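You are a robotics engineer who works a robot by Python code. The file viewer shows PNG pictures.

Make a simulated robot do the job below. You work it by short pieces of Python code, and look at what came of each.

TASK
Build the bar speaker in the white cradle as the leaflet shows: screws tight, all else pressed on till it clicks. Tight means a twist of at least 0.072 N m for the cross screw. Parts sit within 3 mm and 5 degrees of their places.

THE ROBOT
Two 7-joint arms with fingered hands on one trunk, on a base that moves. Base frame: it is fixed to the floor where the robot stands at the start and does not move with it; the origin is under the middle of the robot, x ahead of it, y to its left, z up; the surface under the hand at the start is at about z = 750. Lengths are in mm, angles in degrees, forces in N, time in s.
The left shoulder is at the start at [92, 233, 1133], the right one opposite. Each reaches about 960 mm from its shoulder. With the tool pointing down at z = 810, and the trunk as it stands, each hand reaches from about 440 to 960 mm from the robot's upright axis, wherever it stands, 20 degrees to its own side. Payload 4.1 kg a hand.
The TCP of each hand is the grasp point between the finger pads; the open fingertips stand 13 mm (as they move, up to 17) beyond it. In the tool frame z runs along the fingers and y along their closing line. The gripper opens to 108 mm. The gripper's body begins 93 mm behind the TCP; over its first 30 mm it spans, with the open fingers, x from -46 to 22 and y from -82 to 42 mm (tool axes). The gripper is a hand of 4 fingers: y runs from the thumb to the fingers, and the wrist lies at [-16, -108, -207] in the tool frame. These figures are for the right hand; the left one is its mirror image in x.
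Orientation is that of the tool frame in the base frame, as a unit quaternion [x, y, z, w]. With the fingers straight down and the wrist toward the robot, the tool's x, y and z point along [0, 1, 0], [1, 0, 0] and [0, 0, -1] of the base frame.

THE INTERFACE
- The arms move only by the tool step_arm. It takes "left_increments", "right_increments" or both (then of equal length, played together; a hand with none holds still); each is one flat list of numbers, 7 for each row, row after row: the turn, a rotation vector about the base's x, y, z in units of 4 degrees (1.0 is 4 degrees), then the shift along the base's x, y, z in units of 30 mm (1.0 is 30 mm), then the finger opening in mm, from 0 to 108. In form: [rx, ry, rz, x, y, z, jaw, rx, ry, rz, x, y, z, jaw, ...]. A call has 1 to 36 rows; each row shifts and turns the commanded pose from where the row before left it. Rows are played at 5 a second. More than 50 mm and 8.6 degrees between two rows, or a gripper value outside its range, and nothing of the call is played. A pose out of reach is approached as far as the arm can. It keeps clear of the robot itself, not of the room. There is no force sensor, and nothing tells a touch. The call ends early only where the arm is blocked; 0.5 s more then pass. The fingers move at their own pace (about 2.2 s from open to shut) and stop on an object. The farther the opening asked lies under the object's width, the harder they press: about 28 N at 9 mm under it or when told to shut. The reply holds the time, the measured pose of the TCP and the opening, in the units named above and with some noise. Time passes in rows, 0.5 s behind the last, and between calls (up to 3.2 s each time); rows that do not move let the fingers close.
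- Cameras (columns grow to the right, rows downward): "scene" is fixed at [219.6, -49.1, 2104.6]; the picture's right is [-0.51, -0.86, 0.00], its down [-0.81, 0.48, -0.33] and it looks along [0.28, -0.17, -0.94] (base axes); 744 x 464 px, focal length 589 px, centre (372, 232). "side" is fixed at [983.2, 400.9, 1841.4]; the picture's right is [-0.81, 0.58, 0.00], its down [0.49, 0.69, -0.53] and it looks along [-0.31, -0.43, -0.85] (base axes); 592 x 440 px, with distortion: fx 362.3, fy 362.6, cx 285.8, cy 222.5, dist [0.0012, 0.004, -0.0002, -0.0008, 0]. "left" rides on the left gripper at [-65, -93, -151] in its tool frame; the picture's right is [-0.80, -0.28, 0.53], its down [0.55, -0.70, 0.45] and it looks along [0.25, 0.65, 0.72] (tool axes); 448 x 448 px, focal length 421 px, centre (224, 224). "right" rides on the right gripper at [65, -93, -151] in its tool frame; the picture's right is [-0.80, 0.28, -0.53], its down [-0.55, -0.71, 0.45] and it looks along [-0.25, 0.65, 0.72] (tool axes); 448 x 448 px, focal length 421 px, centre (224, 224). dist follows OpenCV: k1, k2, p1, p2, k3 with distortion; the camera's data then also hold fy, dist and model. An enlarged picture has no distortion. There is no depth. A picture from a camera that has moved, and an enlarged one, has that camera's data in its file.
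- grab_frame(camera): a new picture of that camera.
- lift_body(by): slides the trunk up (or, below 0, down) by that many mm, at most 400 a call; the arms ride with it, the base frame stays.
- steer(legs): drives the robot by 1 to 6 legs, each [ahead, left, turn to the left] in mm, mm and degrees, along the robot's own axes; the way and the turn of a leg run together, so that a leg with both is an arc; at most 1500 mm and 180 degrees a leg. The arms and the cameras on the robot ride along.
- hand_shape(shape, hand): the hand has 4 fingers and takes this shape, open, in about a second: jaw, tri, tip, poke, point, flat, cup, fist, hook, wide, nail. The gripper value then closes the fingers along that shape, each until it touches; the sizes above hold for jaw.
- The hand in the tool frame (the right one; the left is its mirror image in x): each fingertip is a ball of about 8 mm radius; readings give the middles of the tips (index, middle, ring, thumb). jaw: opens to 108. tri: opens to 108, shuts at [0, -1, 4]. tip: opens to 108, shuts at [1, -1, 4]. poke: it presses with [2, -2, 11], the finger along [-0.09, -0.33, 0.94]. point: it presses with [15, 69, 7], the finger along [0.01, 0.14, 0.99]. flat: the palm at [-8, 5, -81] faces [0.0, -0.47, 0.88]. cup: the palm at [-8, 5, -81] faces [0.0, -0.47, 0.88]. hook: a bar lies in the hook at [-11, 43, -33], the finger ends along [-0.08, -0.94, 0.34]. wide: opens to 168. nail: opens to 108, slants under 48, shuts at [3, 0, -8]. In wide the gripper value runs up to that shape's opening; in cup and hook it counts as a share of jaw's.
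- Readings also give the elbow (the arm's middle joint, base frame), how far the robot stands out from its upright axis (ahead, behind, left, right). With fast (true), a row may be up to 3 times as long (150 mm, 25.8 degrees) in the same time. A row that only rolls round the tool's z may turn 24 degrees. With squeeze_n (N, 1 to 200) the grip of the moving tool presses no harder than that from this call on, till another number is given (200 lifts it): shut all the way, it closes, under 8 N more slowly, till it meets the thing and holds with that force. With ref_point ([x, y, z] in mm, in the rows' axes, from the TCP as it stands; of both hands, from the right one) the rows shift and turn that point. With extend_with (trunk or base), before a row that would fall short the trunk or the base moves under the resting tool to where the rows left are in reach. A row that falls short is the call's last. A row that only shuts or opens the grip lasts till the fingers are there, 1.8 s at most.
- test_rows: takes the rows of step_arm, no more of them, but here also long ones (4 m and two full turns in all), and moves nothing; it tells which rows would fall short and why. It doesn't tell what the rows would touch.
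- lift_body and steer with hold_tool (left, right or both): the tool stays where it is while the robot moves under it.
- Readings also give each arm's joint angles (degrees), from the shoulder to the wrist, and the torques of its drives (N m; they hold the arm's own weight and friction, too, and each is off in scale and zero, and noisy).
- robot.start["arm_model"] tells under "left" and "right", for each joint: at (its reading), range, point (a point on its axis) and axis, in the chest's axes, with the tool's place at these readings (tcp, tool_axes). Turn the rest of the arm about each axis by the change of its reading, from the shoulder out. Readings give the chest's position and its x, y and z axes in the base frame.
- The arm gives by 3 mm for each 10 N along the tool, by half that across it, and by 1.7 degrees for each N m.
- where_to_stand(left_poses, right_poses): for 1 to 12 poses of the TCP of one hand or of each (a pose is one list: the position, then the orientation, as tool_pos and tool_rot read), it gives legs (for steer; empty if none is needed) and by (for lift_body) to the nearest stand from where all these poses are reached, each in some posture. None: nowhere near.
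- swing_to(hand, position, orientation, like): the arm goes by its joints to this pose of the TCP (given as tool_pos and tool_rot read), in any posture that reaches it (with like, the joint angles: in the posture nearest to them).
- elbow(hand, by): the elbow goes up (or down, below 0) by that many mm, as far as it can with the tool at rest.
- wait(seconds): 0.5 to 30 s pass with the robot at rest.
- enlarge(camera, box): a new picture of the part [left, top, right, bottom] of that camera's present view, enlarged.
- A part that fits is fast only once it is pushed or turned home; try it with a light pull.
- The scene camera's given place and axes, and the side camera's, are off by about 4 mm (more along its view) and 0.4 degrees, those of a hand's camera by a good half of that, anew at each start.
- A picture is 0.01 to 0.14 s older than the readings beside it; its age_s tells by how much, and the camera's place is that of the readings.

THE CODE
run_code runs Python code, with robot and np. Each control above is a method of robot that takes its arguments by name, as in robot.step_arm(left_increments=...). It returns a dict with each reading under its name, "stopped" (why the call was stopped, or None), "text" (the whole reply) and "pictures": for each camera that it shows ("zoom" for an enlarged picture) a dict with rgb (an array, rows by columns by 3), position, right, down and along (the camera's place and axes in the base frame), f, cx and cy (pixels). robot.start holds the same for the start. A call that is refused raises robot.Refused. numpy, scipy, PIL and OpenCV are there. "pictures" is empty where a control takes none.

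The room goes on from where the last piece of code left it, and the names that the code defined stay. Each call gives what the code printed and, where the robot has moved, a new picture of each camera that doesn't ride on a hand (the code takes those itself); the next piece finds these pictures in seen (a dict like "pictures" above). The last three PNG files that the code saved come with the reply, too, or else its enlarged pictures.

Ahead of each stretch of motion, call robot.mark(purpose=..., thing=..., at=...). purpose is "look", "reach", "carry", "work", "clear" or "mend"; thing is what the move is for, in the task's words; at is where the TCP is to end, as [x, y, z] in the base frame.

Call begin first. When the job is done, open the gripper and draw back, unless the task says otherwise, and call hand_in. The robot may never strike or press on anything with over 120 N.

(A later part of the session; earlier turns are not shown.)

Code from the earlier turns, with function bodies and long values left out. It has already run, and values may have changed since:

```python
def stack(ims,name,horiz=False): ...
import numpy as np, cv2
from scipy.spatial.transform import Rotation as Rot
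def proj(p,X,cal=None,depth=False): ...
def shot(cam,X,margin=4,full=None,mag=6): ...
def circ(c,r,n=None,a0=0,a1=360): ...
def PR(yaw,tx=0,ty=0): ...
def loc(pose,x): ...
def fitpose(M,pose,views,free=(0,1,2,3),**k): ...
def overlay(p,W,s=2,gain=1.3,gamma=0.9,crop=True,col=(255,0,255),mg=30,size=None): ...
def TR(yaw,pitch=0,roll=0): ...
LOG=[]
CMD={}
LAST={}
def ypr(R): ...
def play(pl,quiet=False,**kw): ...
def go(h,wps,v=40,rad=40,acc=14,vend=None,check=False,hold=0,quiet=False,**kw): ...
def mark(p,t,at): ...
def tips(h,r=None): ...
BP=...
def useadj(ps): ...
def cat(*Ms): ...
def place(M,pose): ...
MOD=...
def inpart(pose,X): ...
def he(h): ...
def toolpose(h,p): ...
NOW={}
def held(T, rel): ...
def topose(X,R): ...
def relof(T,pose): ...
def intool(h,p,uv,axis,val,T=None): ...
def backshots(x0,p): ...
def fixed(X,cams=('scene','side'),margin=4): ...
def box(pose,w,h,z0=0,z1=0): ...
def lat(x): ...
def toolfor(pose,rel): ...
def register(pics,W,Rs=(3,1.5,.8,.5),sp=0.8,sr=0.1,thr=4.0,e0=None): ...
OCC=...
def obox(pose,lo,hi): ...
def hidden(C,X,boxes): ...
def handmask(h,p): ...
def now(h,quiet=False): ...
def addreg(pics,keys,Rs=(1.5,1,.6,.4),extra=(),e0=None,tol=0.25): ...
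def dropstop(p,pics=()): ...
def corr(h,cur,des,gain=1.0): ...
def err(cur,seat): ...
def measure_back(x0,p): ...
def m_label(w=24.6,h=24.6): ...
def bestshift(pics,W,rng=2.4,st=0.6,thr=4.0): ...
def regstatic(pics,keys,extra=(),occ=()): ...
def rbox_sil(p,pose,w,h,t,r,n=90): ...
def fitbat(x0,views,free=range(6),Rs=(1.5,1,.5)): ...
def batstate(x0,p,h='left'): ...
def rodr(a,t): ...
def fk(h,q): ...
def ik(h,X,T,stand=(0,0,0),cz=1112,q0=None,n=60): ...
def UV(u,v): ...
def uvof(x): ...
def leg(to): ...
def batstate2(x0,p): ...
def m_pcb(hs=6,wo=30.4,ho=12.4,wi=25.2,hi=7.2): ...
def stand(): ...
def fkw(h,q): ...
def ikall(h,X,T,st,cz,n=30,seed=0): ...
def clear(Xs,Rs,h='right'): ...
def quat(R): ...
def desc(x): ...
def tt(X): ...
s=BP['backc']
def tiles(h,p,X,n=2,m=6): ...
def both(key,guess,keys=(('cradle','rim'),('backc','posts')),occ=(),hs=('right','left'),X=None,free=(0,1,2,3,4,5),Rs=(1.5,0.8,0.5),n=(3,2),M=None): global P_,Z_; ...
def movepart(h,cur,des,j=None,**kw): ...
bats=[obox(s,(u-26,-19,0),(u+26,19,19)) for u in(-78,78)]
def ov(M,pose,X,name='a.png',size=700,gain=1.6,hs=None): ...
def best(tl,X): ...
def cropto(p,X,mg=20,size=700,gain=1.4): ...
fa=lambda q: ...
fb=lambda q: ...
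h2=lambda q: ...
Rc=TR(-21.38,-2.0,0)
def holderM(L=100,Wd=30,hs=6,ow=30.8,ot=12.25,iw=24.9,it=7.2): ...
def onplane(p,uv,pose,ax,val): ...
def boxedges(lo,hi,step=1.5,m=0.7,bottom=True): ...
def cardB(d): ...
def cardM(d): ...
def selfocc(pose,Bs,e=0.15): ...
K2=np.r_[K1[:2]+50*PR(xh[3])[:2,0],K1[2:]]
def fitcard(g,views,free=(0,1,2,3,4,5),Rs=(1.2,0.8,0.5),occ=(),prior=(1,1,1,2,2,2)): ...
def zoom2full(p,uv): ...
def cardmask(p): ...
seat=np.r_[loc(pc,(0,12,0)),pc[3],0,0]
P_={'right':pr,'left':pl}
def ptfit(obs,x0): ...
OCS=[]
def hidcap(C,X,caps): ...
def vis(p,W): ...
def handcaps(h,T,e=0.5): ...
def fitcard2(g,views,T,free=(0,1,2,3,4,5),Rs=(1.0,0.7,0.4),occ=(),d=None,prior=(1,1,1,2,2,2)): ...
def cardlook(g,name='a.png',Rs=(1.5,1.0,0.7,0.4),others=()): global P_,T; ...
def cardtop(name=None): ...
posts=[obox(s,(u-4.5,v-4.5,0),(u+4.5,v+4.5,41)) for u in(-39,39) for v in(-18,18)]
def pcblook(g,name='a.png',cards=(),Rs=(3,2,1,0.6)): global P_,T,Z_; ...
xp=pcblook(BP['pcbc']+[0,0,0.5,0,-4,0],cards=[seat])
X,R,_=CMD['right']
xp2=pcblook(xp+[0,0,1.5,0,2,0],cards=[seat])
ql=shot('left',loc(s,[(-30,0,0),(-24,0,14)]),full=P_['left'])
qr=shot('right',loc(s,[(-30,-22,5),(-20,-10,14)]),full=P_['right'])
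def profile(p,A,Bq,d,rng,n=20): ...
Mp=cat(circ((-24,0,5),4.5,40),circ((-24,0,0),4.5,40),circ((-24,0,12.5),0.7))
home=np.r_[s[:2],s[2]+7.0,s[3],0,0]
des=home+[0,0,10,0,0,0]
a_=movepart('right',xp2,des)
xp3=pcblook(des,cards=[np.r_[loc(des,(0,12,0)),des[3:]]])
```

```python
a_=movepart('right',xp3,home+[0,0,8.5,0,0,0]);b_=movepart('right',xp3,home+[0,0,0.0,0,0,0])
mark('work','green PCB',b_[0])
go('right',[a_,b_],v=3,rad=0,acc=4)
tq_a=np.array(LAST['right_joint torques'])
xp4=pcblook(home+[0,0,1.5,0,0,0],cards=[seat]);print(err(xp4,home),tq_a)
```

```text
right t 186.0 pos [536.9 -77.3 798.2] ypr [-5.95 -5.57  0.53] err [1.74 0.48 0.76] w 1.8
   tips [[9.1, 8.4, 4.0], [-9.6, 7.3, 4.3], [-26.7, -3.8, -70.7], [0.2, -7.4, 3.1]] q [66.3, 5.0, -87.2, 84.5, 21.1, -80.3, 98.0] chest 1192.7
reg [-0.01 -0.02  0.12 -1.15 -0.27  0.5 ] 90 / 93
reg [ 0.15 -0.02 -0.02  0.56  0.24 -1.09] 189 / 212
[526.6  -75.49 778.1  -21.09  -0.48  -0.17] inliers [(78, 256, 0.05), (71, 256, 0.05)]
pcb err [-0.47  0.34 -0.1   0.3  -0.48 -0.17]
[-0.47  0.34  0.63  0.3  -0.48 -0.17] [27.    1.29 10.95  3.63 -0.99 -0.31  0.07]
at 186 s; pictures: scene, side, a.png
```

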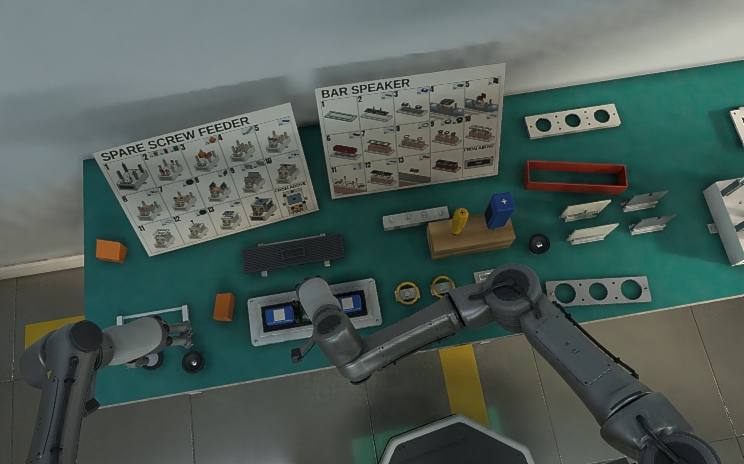

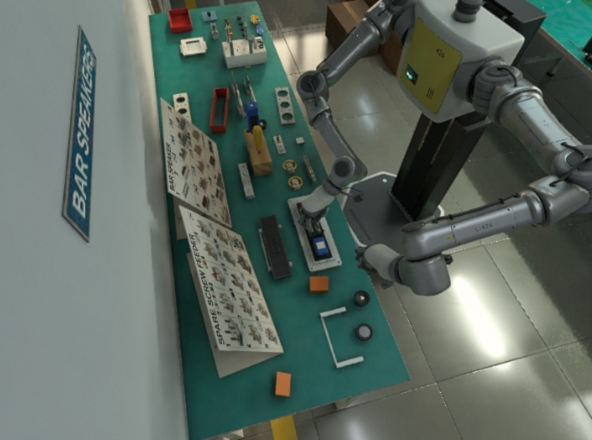

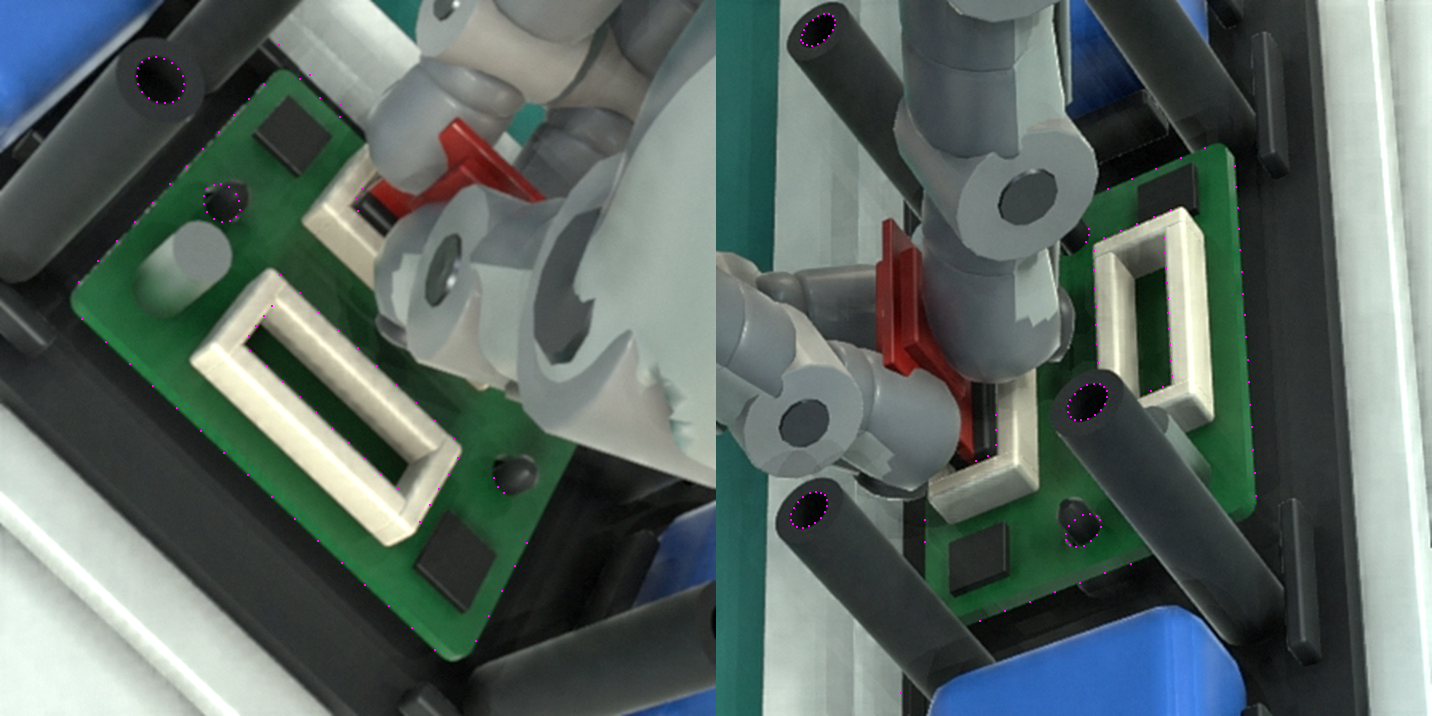

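```python
X,R,_=CMD['right'];Xrest=X.copy()
go('right',[(X+PR(s[3])@[0.3,-2.8,-5.5],R,0)],v=2,acc=4,hold=1)
tq_b=np.array(LAST['right_joint torques'])
xp5=pcblook(home+[0,0,0.5,0,0,0],cards=[seat],Rs=(2,1,0.6));print(err(xp5,home),tq_b-tq_a)
```

```text
right t 187.5 pos [536.6 -79.3 795.6] ypr [-6.11 -5.73  0.55] err [ 4.16 -2.27  3.66] w 3.1
   tips [[9.1, 9.3, 3.9], [-9.4, 8.3, 4.3], [-26.7, -3.8, -70.7], [1.3, -6.2, 2.0]] q [65.9, 4.8, -87.4, 84.3, 20.5, -80.4, 98.2] chest 1193.3
reg [ 0.07 -0.05  0.    0.15 -1.54 -0.81] 84 / 90
reg [ 0.13  0.01 -0.03  0.65  0.37 -1.1 ] 187 / 208
[525.65 -75.65 778.19 -21.34  -2.67  -0.21] inliers [(68, 256, 0.06), (67, 256, 0.05)]
pcb err [ 0.02 -0.48 -0.01  0.04 -2.67 -0.21]
[ 0.02 -0.48  0.73  0.04 -2.67 -0.21] [-7.23 -2.65 -5.11  1.17  1.71  0.82 -0.05]
at 187 s; pictures: scene, side, a.png
```

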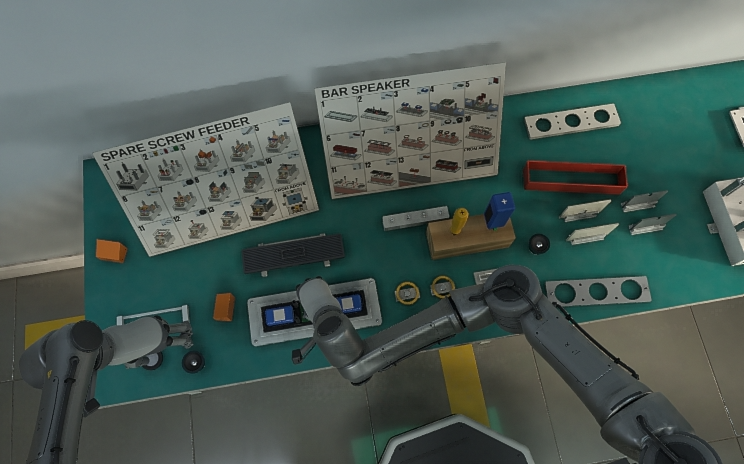

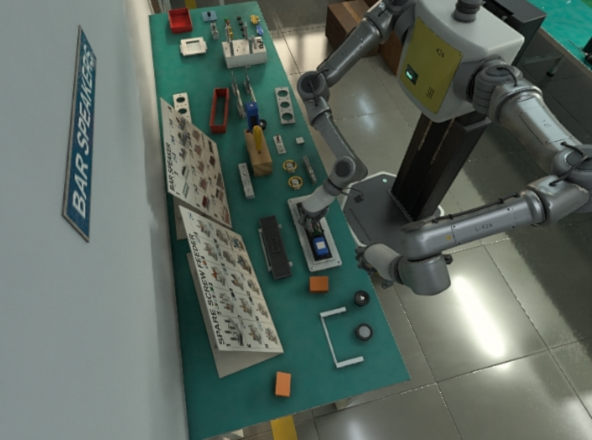

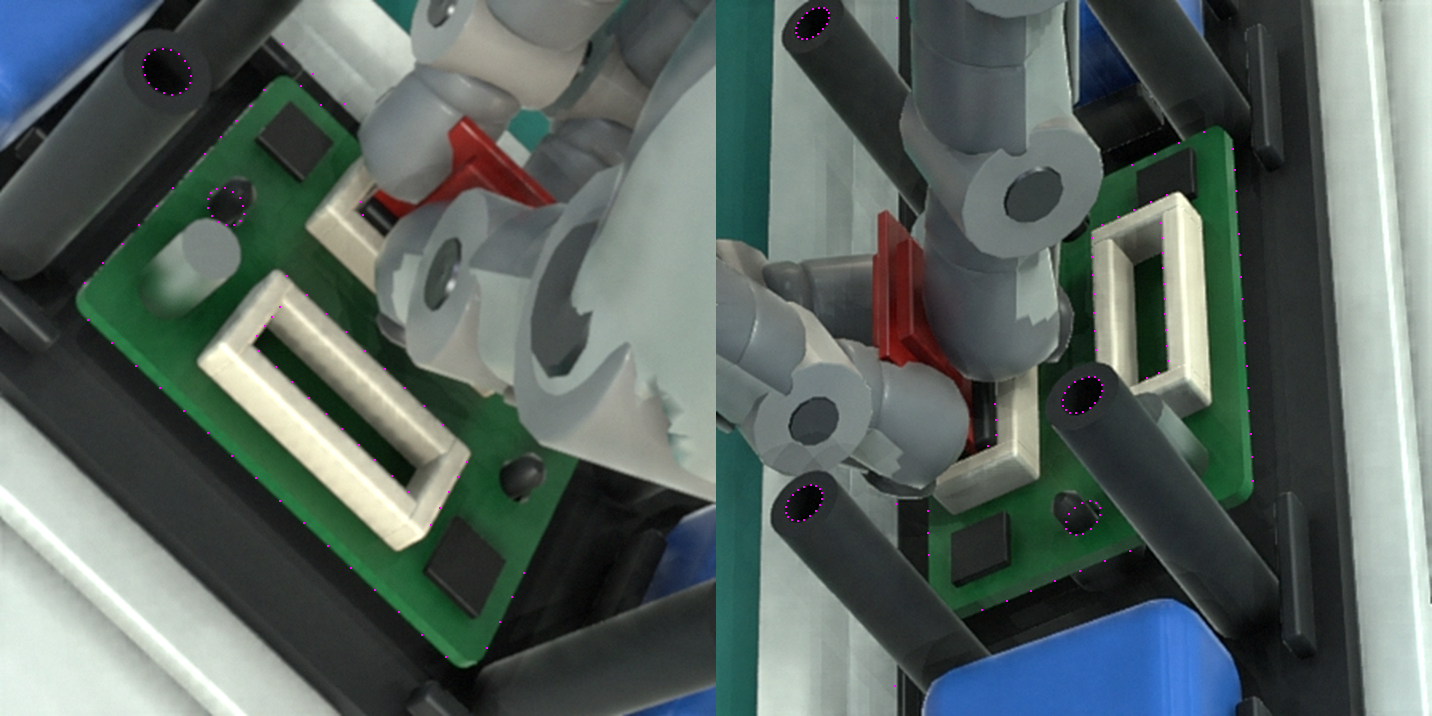

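```python
X,R,_=CMD['right']
play({'right':[(Xrest+[0,0,0.5],R,0),(Xrest+[0,0,0.5],R,16),(Xrest+[0,0,0.5],R,16)]},quiet=True,squeeze_n=200)
Rp=TR(s[3],-2.0,0);th=np.array(LAST['right_fingertips'][3]);print(LAST['right_fingertips'])
home=np.r_[s[:2],s[2]+7.6,s[3],0,0];BP['pcbc']=home.copy()
Xt=loc(home,(0,-1.0,15.5))-Rp@th
mark('work','green PCB',Xt-[0,0,4])
go('right',[(Xt,Rp,16)],v=8,acc=6)
xp6=pcblook(home,cards=[seat],Rs=(2,1,0.6))
T=toolpose('right',Z_['q'][0]);print([inpart(home,t) for t in (np.array(LAST['right_fingertips'])@T[1].T+T[0])[[0,1,3]]]);print(inpart(home,tips('right')[3]))
```

```text
[[9.8, 15.7, 3.9], [-10.0, 14.7, 3.5], [-26.9, -8.4, -60.7], [-1.2, -15.0, 3.1]]
right t 192.1 pos [540.6 -79.9 794.7] ypr [-21.35  -1.94  -0.21] err [ 1.12 -0.15 -2.49] w 17.1
   tips [[9.8, 15.7, 3.9], [-10.0, 14.7, 3.5], [-26.9, -8.4, -60.7], [0.2, -16.9, 2.7]] q [66.1, -0.7, -83.3, 77.1, 25.5, -89.9, 104.6] chest 1192.9
reg [ 0.08 -0.03  0.09  0.46 -1.13 -1.1 ] 81 / 82
reg [ 0.14  0.   -0.03  0.61  0.32 -1.16] 192 / 210
[525.84 -74.78 778.25 -21.55  -0.09  -0.05] inliers [(61, 256, 0.05), (64, 256, 0.1)]
pcb err [-0.86 -0.62  0.19 -0.16 -0.09 -0.05]
[array([-11.04,  29.49,  15.22]), array([ 8.76, 28.45, 15.61]), array([-1.48, -3.14, 15.25])]
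[-1.65 -1.82 13.36]
at 192 s; pictures: scene, side, a.png
```

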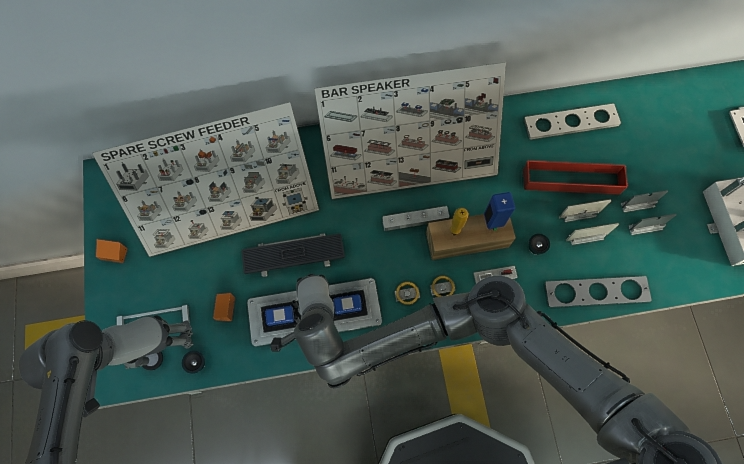

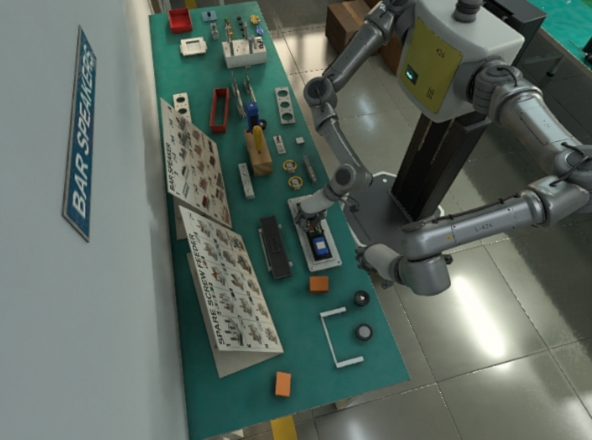

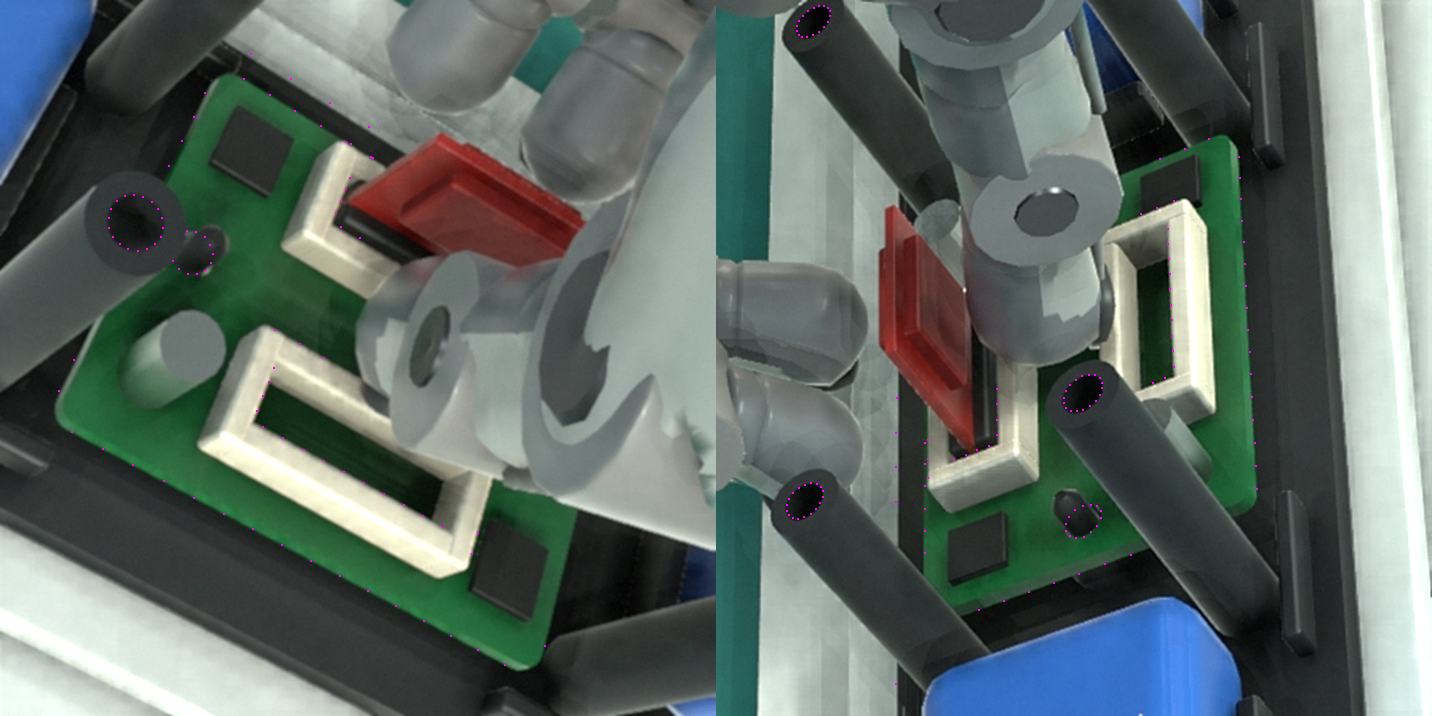

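```python
X,R,_=CMD['right'];Xr=X.copy();tq_a=np.array(LAST['right_joint torques'])
go('right',[(X+PR(s[3])@[0.6,1.0,-2.5],R,16),(X+PR(s[3])@[0.6,-0.3,-12.5],R,16)],v=3.5,rad=1,acc=4,hold=1)
xp7=pcblook(home,cards=[seat],Rs=(2,1,0.6))
T=toolpose('right',Z_['q'][0]);print([inpart(home,t) for t in (np.array(LAST['right_fingertips'])@T[1].T+T[0])[[0,1,3]]]);print(inpart(home,tips('right')[3]),np.array(LAST['right_joint torques'])-tq_a)
```

```text
right t 193.6 pos [539.8 -80.8 791.1] ypr [-21.35  -1.81   0.01] err [ 0.82 -0.6   6.41] w 17.4
   tips [[9.8, 15.7, 3.9], [-10.0, 14.7, 3.5], [-26.9, -8.4, -60.7], [-0.1, -15.0, 1.4]] q [65.6, -0.9, -83.4, 76.0, 25.3, -88.8, 104.2] chest 1193.5
reg [ 0.12 -0.03  0.07 -1.31 -0.7  -0.24] 80 / 81
reg [ 0.05  0.04 -0.    0.54  0.31 -0.72] 176 / 188
[526.05 -75.24 778.55 -21.45  -0.03  -0.19] inliers [(63, 256, 0.03), (62, 256, 0.07)]
pcb err [-0.5  -0.27  0.48 -0.06 -0.03 -0.19]
[array([-9.96, 32.05,  9.53]), array([ 9.84, 31.08,  9.89]), array([ 0.  ,  1.31, 11.02])]
[-0.23 -0.38 11.16] [-10.92   0.2   -5.43  -1.55   1.95   0.68  -0.03]
at 194 s; pictures: scene, side, a.png
```

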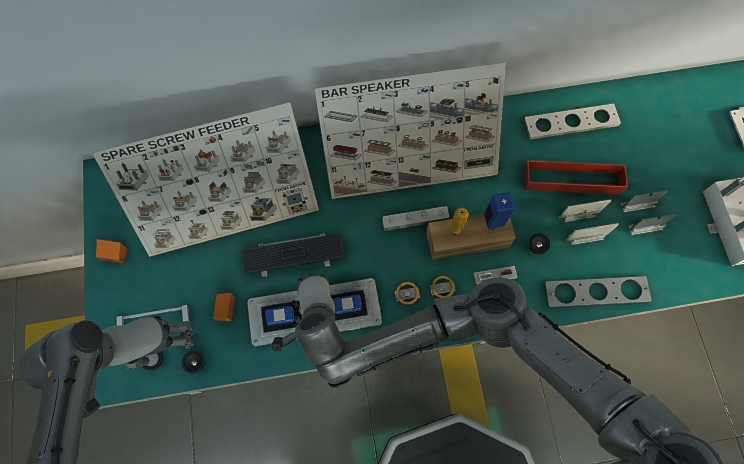

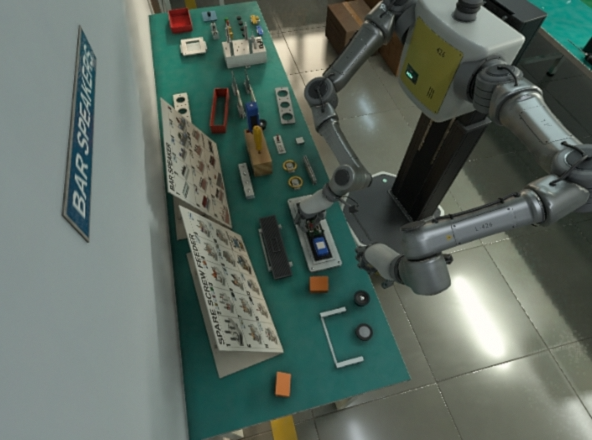

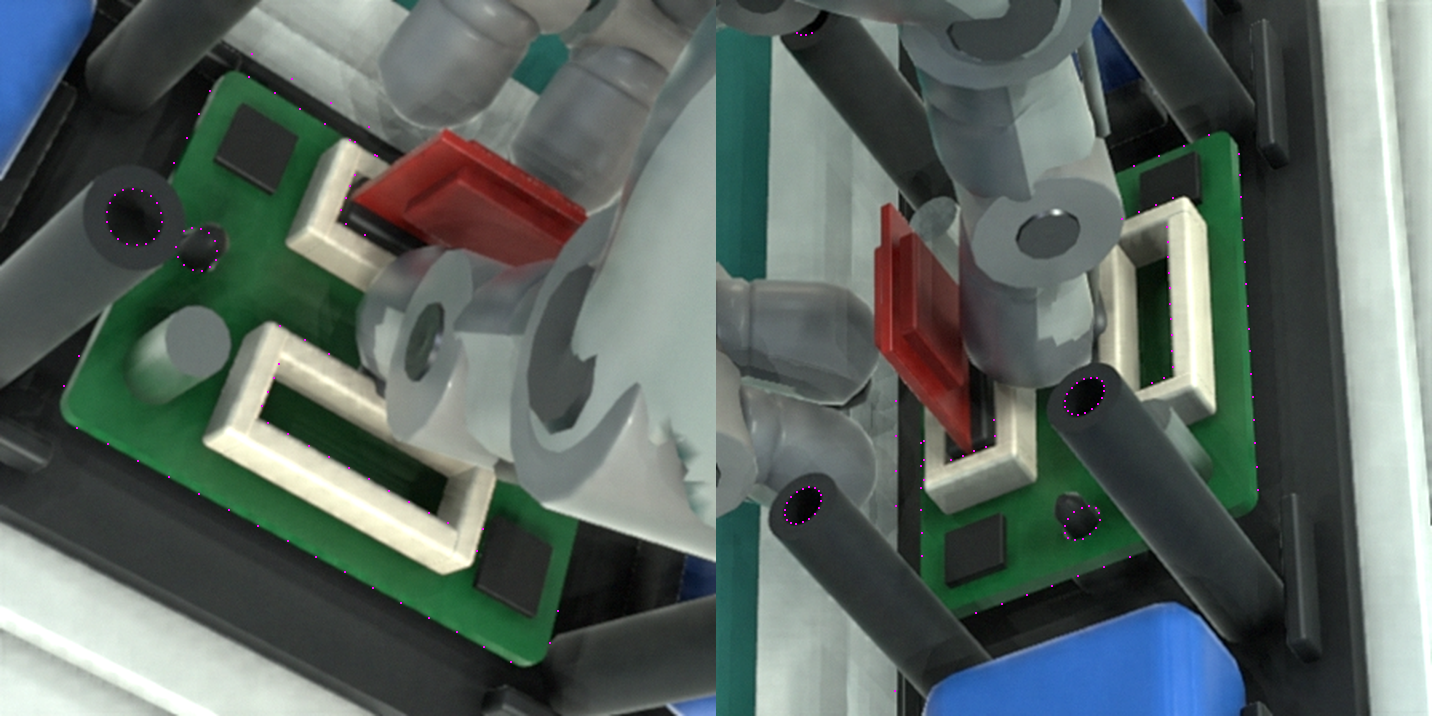

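```python
print(desc(fkw('right',np.array(LAST['right_joint angles']))))
def force(h,r1,r0):
    q=np.array(r1[h+'_joint angles'],float);dt=np.array(r1[h+'_joint torques'])-np.array(r0[h+'_joint torques'])
    X0=fkw(h,q)[0];J=np.array([(fkw(h,q+0.1*np.eye(7)[i])[0]-X0)/np.radians(0.1)/1000 for i in range(7)])
    w=np.array([1/1.5,1/1.5,1/1,1/1,1/0.3,1/0.3,1/0.3]);F=np.linalg.lstsq(J*w[:,None],dt*w,rcond=None)[0]
    return np.r_[F[:2]@PR(-21.38)[:2,:2],F[2]]
ts=[r['t'] for r in LOG]
for i in range(len(LOG)-1,0,-1):
    if LOG[i]['t']<158:break
    print(LOG[i]['t'],np.round(LOG[i]['right_tool_pos'][2],1),force('right',LOG[i],LOG[i-1]))
```

```text
['ndarray(3,)', 'ndarray(3, 3)', 'ndarray(7, 3)']
193.6 791.1 [ -2.74   2.47 -17.84]
192.1 794.7 [-0.89  0.65  1.07]
189.4 799.2 [ 2.98  2.49 10.04]
187.5 795.6 [ -2.19  -3.35 -10.65]
186.0 798.2 [-0.12 -0.09 -1.4 ]
184.3 808.1 [0.42 1.01 0.17]
183.4 799.5 [-0.29 -0.22  1.06]
182.3 797.6 [ 2.97 -1.18 14.01]
180.8 793.9 [-0.34 -1.41 -2.64]
179.7 796.1 [ -3.01   2.68 -13.13]
178.2 800.4 [ 0.69 -0.6   0.26]
176.7 805.8 [-0.56  0.34 -0.01]
174.8 816.5 [ 0.27 -3.13  5.41]
170.6 789.5 [-0.57 -0.56 -2.32]
169.5 773.6 [0.28 1.68 1.19]
167.4 777.2 [ 0.01 -0.64  0.49]
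166.2 804.7 [ 2.58 -3.14  0.73]
162.5 818.0 [ 2.17  0.22 21.55]
161.2 797.2 [ -1.84  -1.3  -20.19]
159.8 800.5 [-0.07  1.26 -0.9 ]
at 194 s; pictures: none, as the robot has not moved
```

```python
r0=LOG[-2];X,R,_=CMD['right']
go('right',[(X+[0,0,-3.5],R,16)],v=2,acc=4,hold=1);print(force('right',LAST,r0))
# back up and round the card
home2=np.r_[xp7[:2],home[2:]];seat=np.r_[loc(home2,(0,12,0)),home[3:]]
Xg=loc(seat,(0,-0.3,21.5))
mark('work','green PCB',Xg)
go('right',[(Xr+[0,0,1],R,16),(Xg+[-0.6,0,1.2],R,16)],v=7,rad=3,acc=6)
xp8=pcblook(home,cards=[seat],Rs=(2,1,0.6))
T=toolpose('right',Z_['q'][0]);print([inpart(seat,t) for t in (np.array(LAST['right_fingertips'])@T[1].T+T[0])[[0,1,3]]]);print(inpart(seat,tips('right')[3]))
```

```text
right t 194.4 pos [539.9 -80.7 791.5] ypr [-21.35  -1.88   0.11] err [ 0.92 -0.5  10.31] w 15.9
   tips [[9.8, 15.7, 3.9], [-10.0, 14.7, 3.5], [-26.9, -8.4, -60.7], [0.1, -13.8, 2.7]] q [65.6, -0.9, -83.3, 75.8, 25.3, -88.7, 104.1] chest 1193.0
[ -3.92   2.07 -24.55]
right t 195.7 pos [536.5 -79.1 799.7] ypr [-21.44  -2.07  -0.02] err [ 0.16  0.41 -1.07] w 17.1
   tips [[9.8, 15.7, 3.9], [-10.0, 14.7, 3.5], [-26.9, -8.4, -60.7], [-2.2, -22.7, 4.0]] q [65.8, -0.6, -82.6, 78.0, 25.0, -90.9, 104.3] chest 1193.6
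reg [ 0.06 -0.    0.   -1.57 -0.75 -0.39] 79 / 82
reg [ 0.1   0.08 -0.03 -0.73  0.31 -0.84] 177 / 203
[526.22 -75.62 778.1  -21.28   0.13   0.4 ] inliers [(60, 256, 0.05), (61, 256, 0.08)]
pcb err [-0.22  0.03  0.03  0.11  0.13  0.4 ]
[array([-9.84, 16.37, 18.78]), array([ 9.96, 15.38, 19.2 ]), array([  2.21, -21.99,  17.24])]
[  1.96 -23.4   16.82]
at 196 s; pictures: scene, side, a.png
```

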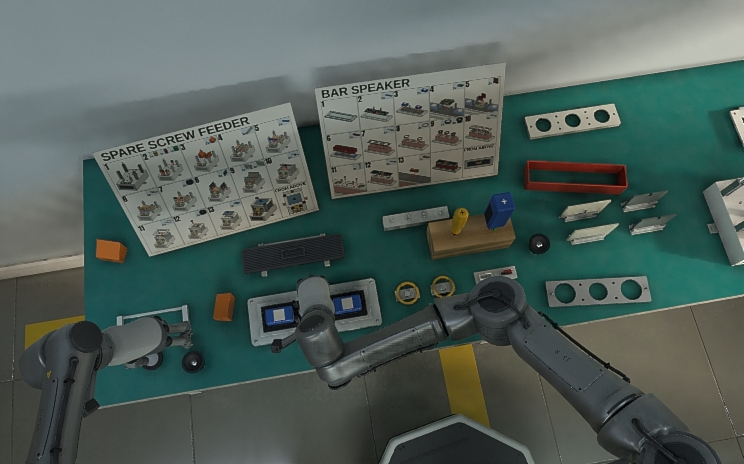

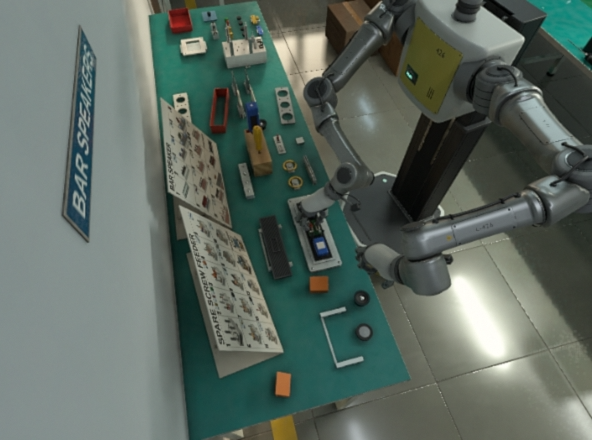

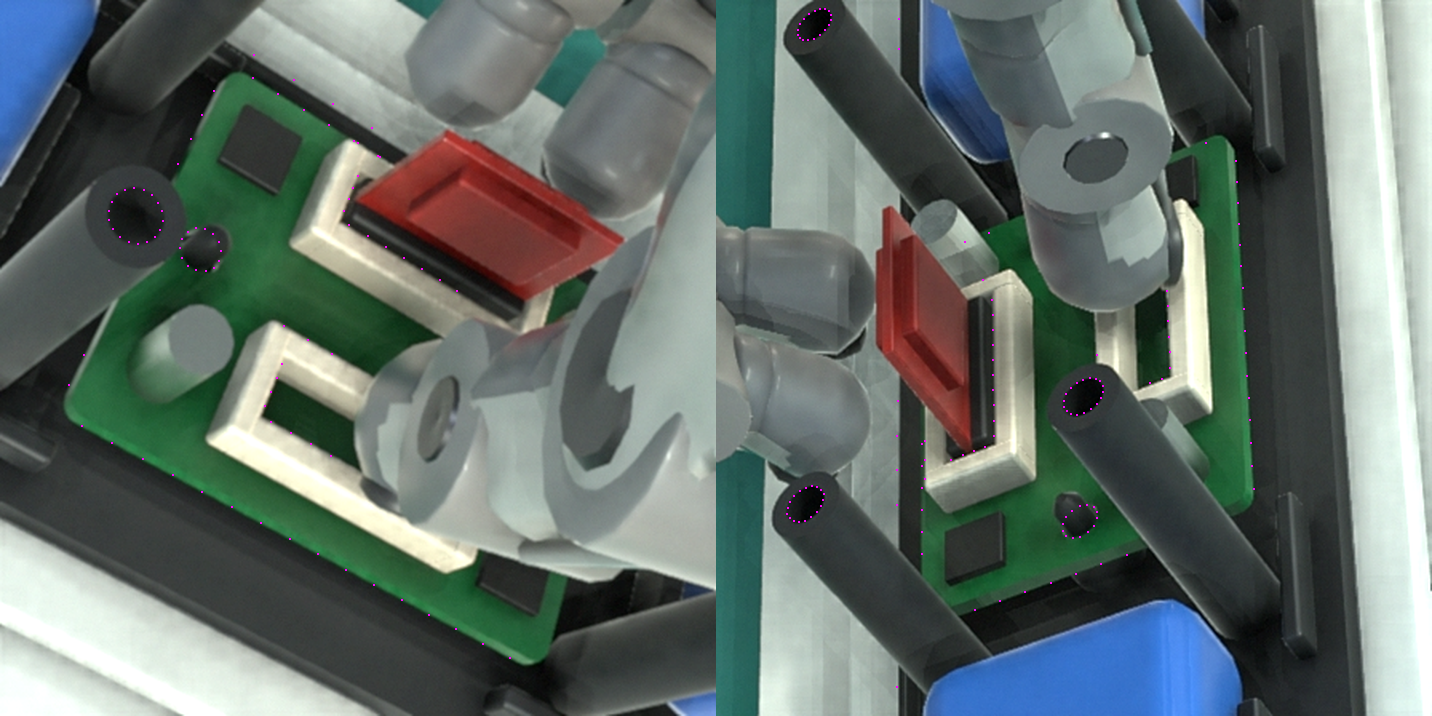

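```python
X,R,_=CMD['right'];X=X+[0,0,-0.8]
play({'right':[(X,R,0)]*4},squeeze_n=6);r0=LOG[-1]
go('right',[(X+[0,0,3.2],R,0)],v=2,acc=4,hold=1);print(force('right',LAST,r0))
def backfit(views,g=None,occ=()):
    OCC[:]=bats+list(occ);x=fitpose(MOD['posts'],s if g is None else g,views,free=range(6),Rs=(2.5,1.5,0.8,0.5),prior=[1,1,3,1,3,1]);OCC[:]=[];return x
def look2(cards,g,name='a.png'):
    global P_,T,Z_
    pr=now('right',True);pl=now('left',True);P_={'right':pr,'left':pl};T=toolpose('right',pr)
    zr=tiles('right',pr,box(s,260,90,-10,42),3);zl=tiles('left',pl,box(s,260,90,-10,60),2);Z_={'right':zr,'left':zl}
    oc=[obox(a,(-12,-3,0),(12,3,26.5)) for a in cards];OCS[:]=handcaps('right',T,2)
    o2=bats+oc+posts+[obox(g,(-31,-23,-3),(31,23,8)),obox(s,(-121,-31,-8),(121,31,3))]
    regstatic(zr+[pr],[('cradle','cradle')],occ=o2);regstatic(zl+[pl],[('cradle','cradle')],occ=o2)
    xb=backfit([zr,zl],occ=oc+[obox(g,(-31,-23,-3),(31,23,8))]);print('back',err(xb,s))
    X=box(g,64,48,-2,8);qr=shot('right',X,full=pr);ql=shot('left',X,full=pl);useadj([qr,ql]);OCC[:]=oc+bats+posts
    x=fitpose(MOD['pcb'],np.r_[loc(xb,(0,0,7.6)),xb[3:]],[[qr],[ql]],free=range(6),Rs=(2.5,1.5,1,0.6));print('pcb on back',inpart(xb,x[:3]),x[3:]-xb[3:])
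    stack([overlay(q,cat(place(MOD['pcb'],x),place(MOD['posts'],xb)),s=1.6,crop=False,gain=1.8) for q in(qr,ql)],name,True);OCC[:]=[];OCS[:]=[]
    return xb,x
xb,xq=look2([seat],home)
```

```text
right t 197.8 pos [536.  -79.8 798.2] ypr [-21.44  -2.07  -0.02] err [-0.34 -0.29 -1.77] w 2.1
   tips [[8.5, 6.7, 3.7], [-9.2, 8.3, 4.1], [-26.8, -5.7, -68.9], [0.3, -8.7, 2.6]] q [65.7, -0.7, -82.7, 77.8, 24.9, -90.8, 104.3] chest 1193.7
right t 198.9 pos [537.7 -80.2 800.7] ypr [-21.44  -2.07  -0.02] err [ 1.36 -0.69 -2.47] w 1.9
   tips [[8.5, 6.7, 3.7], [-9.2, 8.8, 4.7], [-27.0, -5.2, -68.5], [0.6, -9.7, 3.1]] q [65.8, -0.6, -82.5, 78.1, 25.0, -91.0, 104.2] chest 1193.6
[-0.1   0.93  1.66]
reg [ 0.01 -0.09  0.04 -0.23  0.75  1.22] 45 / 46
reg [ 0.18  0.03 -0.01 -0.71  0.28 -0.95] 142 / 151
[526.66 -74.05 772.54 -21.41   1.79   0.11] inliers [(46, 180, 0.09), (66, 180, 0.09)]
back [-1.83 -0.13  2.07 -0.02  1.79  0.11]
[526.44 -73.65 780.66 -21.28   2.35   0.13] inliers [(64, 256, 0.05), (46, 256, 0.28)]
pcb on back [-0.31 -0.1   8.13] [0.13 0.56 0.02]
at 199 s; pictures: scene, side, a.png
```

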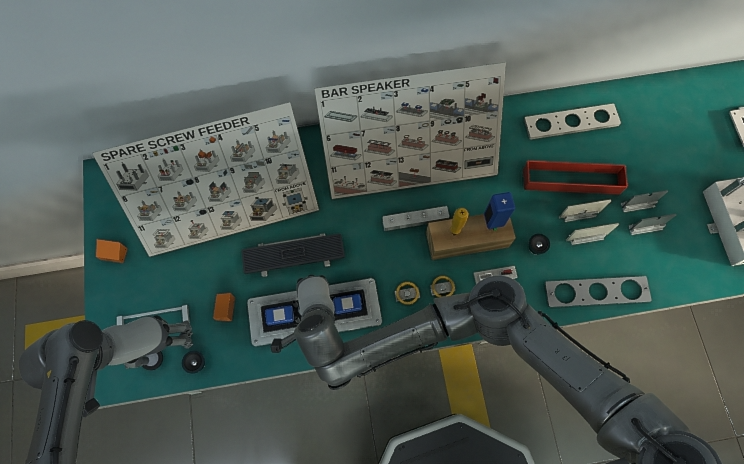

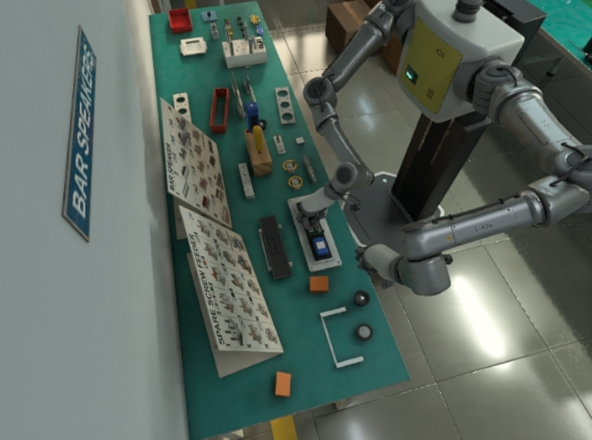

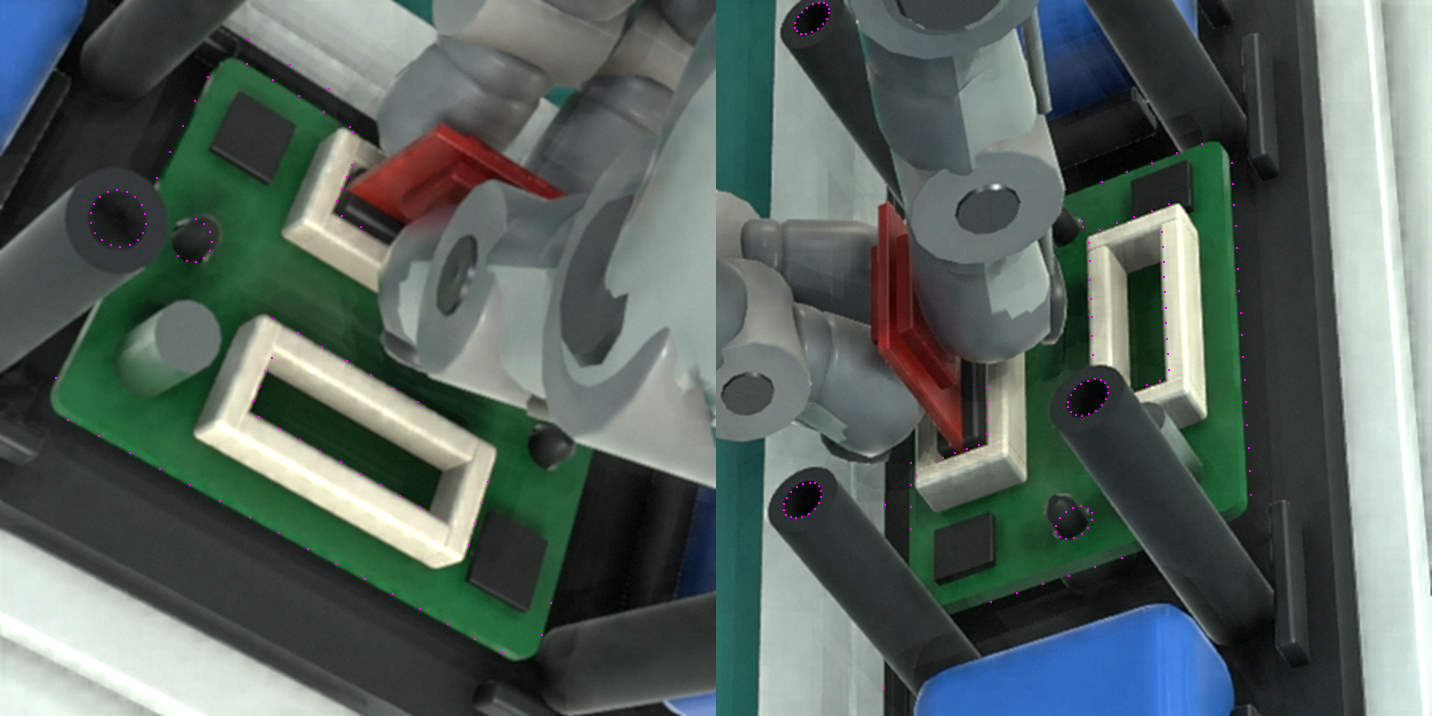

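```python
X,R,_=CMD['right']
go('right',[(X+[0,0,-3.4]+PR(s[3])@[0.8,0,0],R,0)],v=3,acc=4,quiet=True)
X,R,_=CMD['right']
mark('clear','red card 1',X+[0,0,45])
play({'right':[(X,R,16)]},quiet=True)
go('right',[(X+[0,0,22],R,18)],v=12,acc=10,quiet=True)
mark('reach','red card 2',loc(K2,(0,0,21)))
go('right',[(X+[0,0,48],R,20),(np.r_[K2[:2],835],Rc,20),(np.r_[K2[:2],800],Rc,20)],v=45,rad=[13,28],acc=12,check=True)
pr=now('right');Xc2=box(K2,70,40,0,30)
z=shot('right',Xc2,full=pr);OCS[:]=handcaps('right',toolpose('right',pr),2)
regstatic([z,pr],[('holder','holder')],occ=[obox(K2,(-12,-3,0),(12,3,27))]);T=toolpose('right',z)
k=fitcard2(K2,[[z]],T,free=(0,1,3),occ=[obox(K2,(-15.4,-6.1,0),(15.4,6.1,6))],prior=(.5,.5,.3,1,1,1));print(err(k,K2))
overlay(z,cat(place(MOD['card'],k),place(MOD['holder'],BP['holder'])),crop=False).save('a.png');OCC[:]=[];OCS[:]=[]
print(inpart(K2,T[0]),inpart(K2,np.array(LAST['right_tool_pos'])))
```

```text
right t 206.2 pos [ 375.9 -509.7  798. ] ypr [-21.44  -2.07  -0.02] err [ 2.67 -0.62 -2.  ] w 18.9
   tips [[8.7, 17.7, 4.5], [-8.9, 17.5, 3.5], [-26.6, -8.3, -60.2], [-1.3, -17.8, 3.2]] q [40.1, 65.6, -78.1, 129.4, 11.3, -74.6, 98.4] chest 1193.1
now right [ 375.36 -509.28  798.37] [-21.43  -2.09  -0.05] cam-read [-1.08  0.84  0.73] now-cmd [ 2.13 -0.2  -1.63]
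reg [-0.06  0.05  0.1   0.11 -1.06 -1.8 ] 88 / 93
[ 373.41 -509.31  753.6   -21.47    0.      0.  ] inliers [(76, 332, 0.08)]
[ 0.15  0.25  0.   -0.08  0.    0.  ]
[-0.79  1.4  45.13] [-0.4   2.71 44.4 ]
at 206 s; pictures: scene, side, a.png
```

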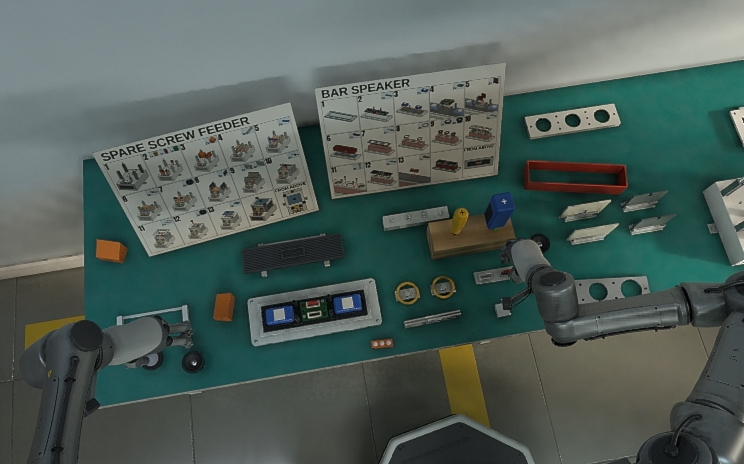

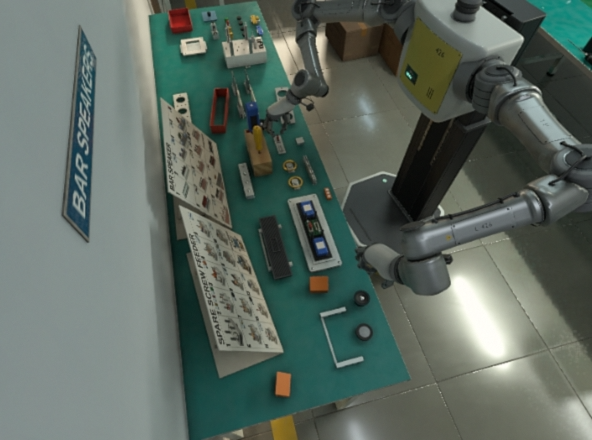

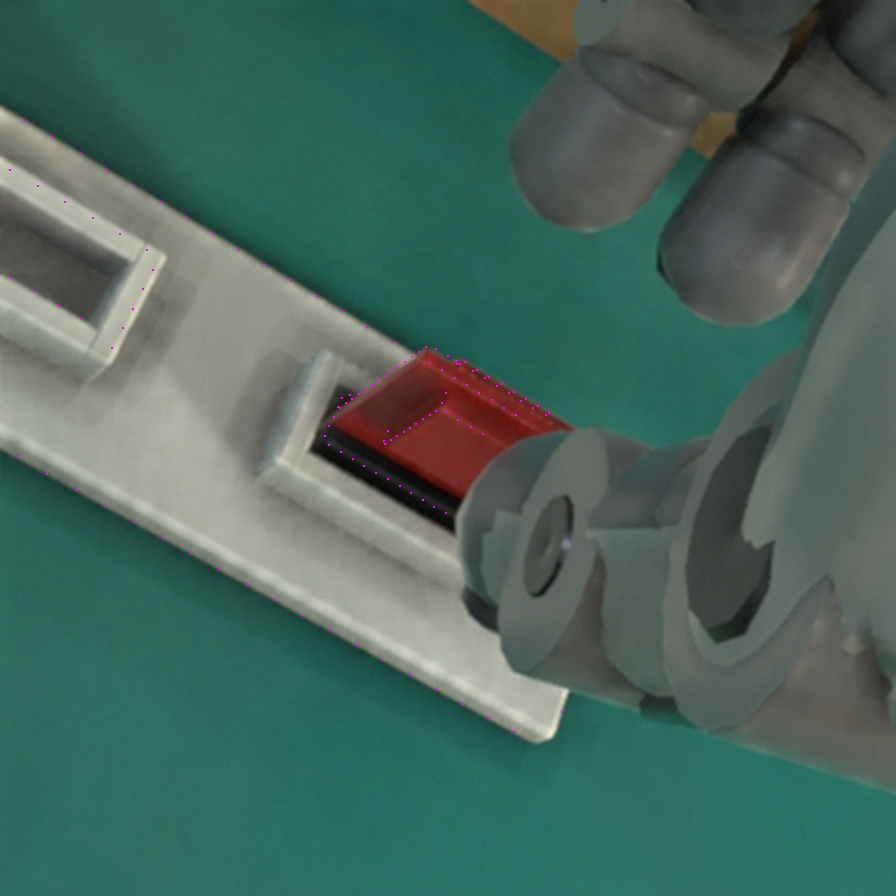

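```python
K2=k.copy();curX=(T[0]+np.array(LAST['right_tool_pos']))/2
tg=loc(K2,(0,0.3,22.6));Rc2=TR(-21.38,-5.5,0)
X,R,_=CMD['right'];Xn=X+(tg-curX)
go('right',[(Xn+[0,0,12],Rc2,18),(Xn,Rc2,18)],v=11,rad=5,acc=7)
pr=now('right');z=shot('right',Xc2,full=pr);OCS[:]=handcaps('right',toolpose('right',pr),2)
regstatic([z,pr],[('holder','holder')],occ=[obox(K2,(-12,-3,0),(12,3,27))]);T=toolpose('right',z)
k=fitcard2(K2,[[z]],T,free=(0,1,3),occ=[obox(K2,(-15.4,-6.1,0),(15.4,6.1,6))],prior=(.5,.5,.3,1,1,1));print(err(k,K2));OCC[:]=[];OCS[:]=[]
print([inpart(k,t) for t in (np.array(LAST['right_fingertips'])@T[1].T+T[0])[[0,1,3]]]);print([inpart(k,t) for t in tips('right')[[0,1,3]]])
```

```text
right t 207.5 pos [ 373.5 -507.5  776.9] ypr [-21.39  -5.47   0.29] err [ 1.94  1.73 -0.93] w 18.5
   tips [[8.9, 17.6, 4.9], [-8.8, 16.9, 4.1], [-26.6, -8.3, -60.2], [-1.3, -17.8, 3.2]] q [36.3, 63.9, -78.8, 126.9, 3.1, -73.4, 100.5] chest 1193.1
now right [ 372.93 -509.53  776.54] [-21.44  -5.5    0.22] cam-read [-1.14 -4.05 -0.72] now-cmd [ 1.36 -0.3  -1.29]
reg [-0.03 -0.02  0.01  1.83  1.61 -1.41] 88 / 93
[ 373.6  -508.74  753.6   -21.68    0.      0.  ] inliers [(101, 332, 0.08)]
[-0.6  -0.04  0.   -0.21  0.    0.  ]
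[array([-5.92, 17.84, 19.43]), array([11.79, 17.14, 20.1 ]), array([  4.42, -17.52,  17.68])]
[array([-10.13,  17.39,  20.15]), array([ 7.57, 16.71, 20.79]), array([  0.25, -17.96,  18.41])]
at 207 s; pictures: scene, side, 951_zoom.png
```

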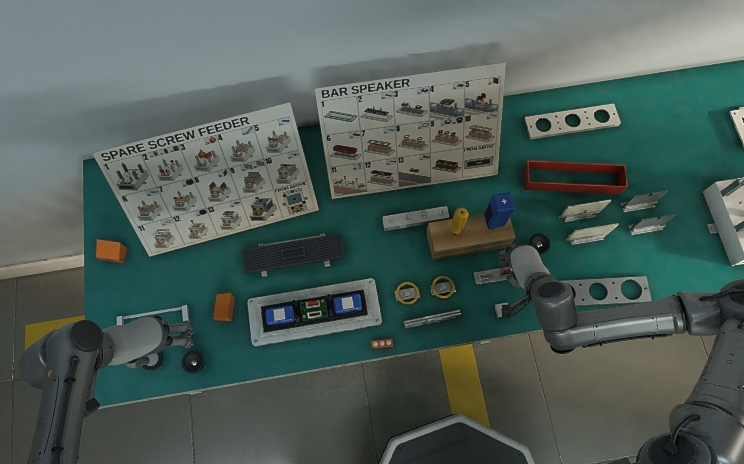

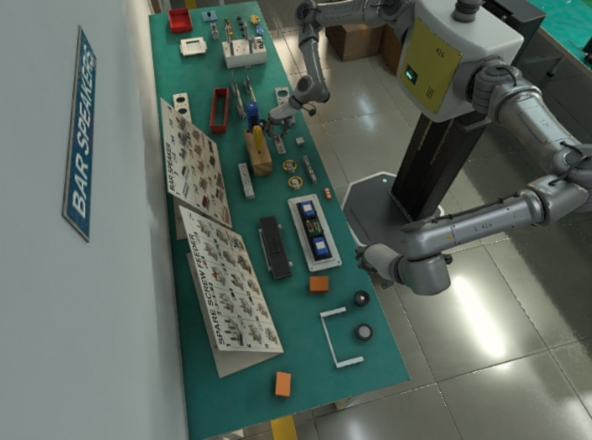

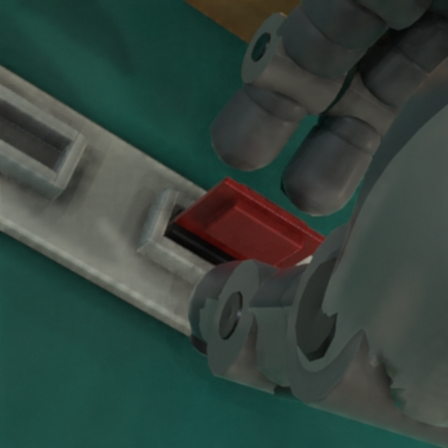

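```python
def toolreg(h,p):
    X,R=toolpose(h,p);e=p.get('adj')
    if e is None:return X,R
    Q=Rot.from_rotvec(np.radians(e[:3])).as_matrix();pv=p['pivot'];return pv+Q@(X-pv)+e[3:6],Q@R
rel=relof(toolreg('right',z),k);print(rel[0])
X,R,_=CMD['right']
play({'right':[(X,R,0)]*5},squeeze_n=6)
seat1=seat.copy();seat=np.r_[loc(home,(0,-12,0)),home[3:]]
Xh,Rh=toolfor(seat+[0,0,32,0,0,0],rel)[:2];print(Xh,ypr(Rh))
mark('carry','red card 2',toolfor(seat,rel)[0])
go('right',[(X+[0,0,13],R,0)],v=7,acc=6,quiet=True)
go('right',[(X+[0,0,80],R,0),(Xh+[0,0,24],Rh,0),(Xh,Rh,0)],v=42,rad=[45,22],acc=10,check=True)
g=held(NOW['right'] if now('right') else None,rel)
k2=cardlook(g,Rs=(2,1.5,1,0.7,0.4),others=[seat1])
```

```text
[ 0.84 -3.04 20.97]
right t 209.8 pos [ 373.5 -507.5  777. ] ypr [-21.39  -5.63   0.32] err [ 1.94  1.73 -0.83] w 1.7
   tips [[9.5, 4.6, 4.5], [-9.2, 7.0, 4.4], [-27.2, -5.2, -70.4], [0.8, -11.1, 3.1]] q [36.3, 63.9, -78.8, 126.9, 3.1, -73.4, 100.5] chest 1193.1
[515.55 -72.64 831.23] [-21.16  -5.54   0.17]
right t 215.3 pos [516.6 -72.2 831.5] ypr [-21.39  -5.57   0.23] err [1.05 0.44 0.27] w 3.0
   tips [[8.7, 4.8, 4.1], [-10.3, 6.4, 3.5], [-27.3, -6.1, -67.9], [0.8, -11.1, 3.1]] q [66.0, -0.3, -82.1, 84.7, 21.9, -97.6, 106.4] chest 1193.1
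now right [517.02 -72.61 830.64] [-21.46  -5.56   0.2 ] cam-read [ 0.84 -0.81 -1.71] now-cmd [ 1.48  0.03 -0.59]
reg [-0.01  0.02 -0.01 -1.08  0.4  -0.11] 127 / 135
reg [ 0.13  0.04 -0.02 -0.76  0.21 -1.1 ] 165 / 224
[516.1  -71.85 809.2  -21.44   0.37  -1.95] inliers [(33, 332, 0.11), (69, 332, 0.08)]
err [-0.04  1.23 31.14 -0.05  0.37 -1.95]
at 215 s; pictures: scene, side, a.png
```

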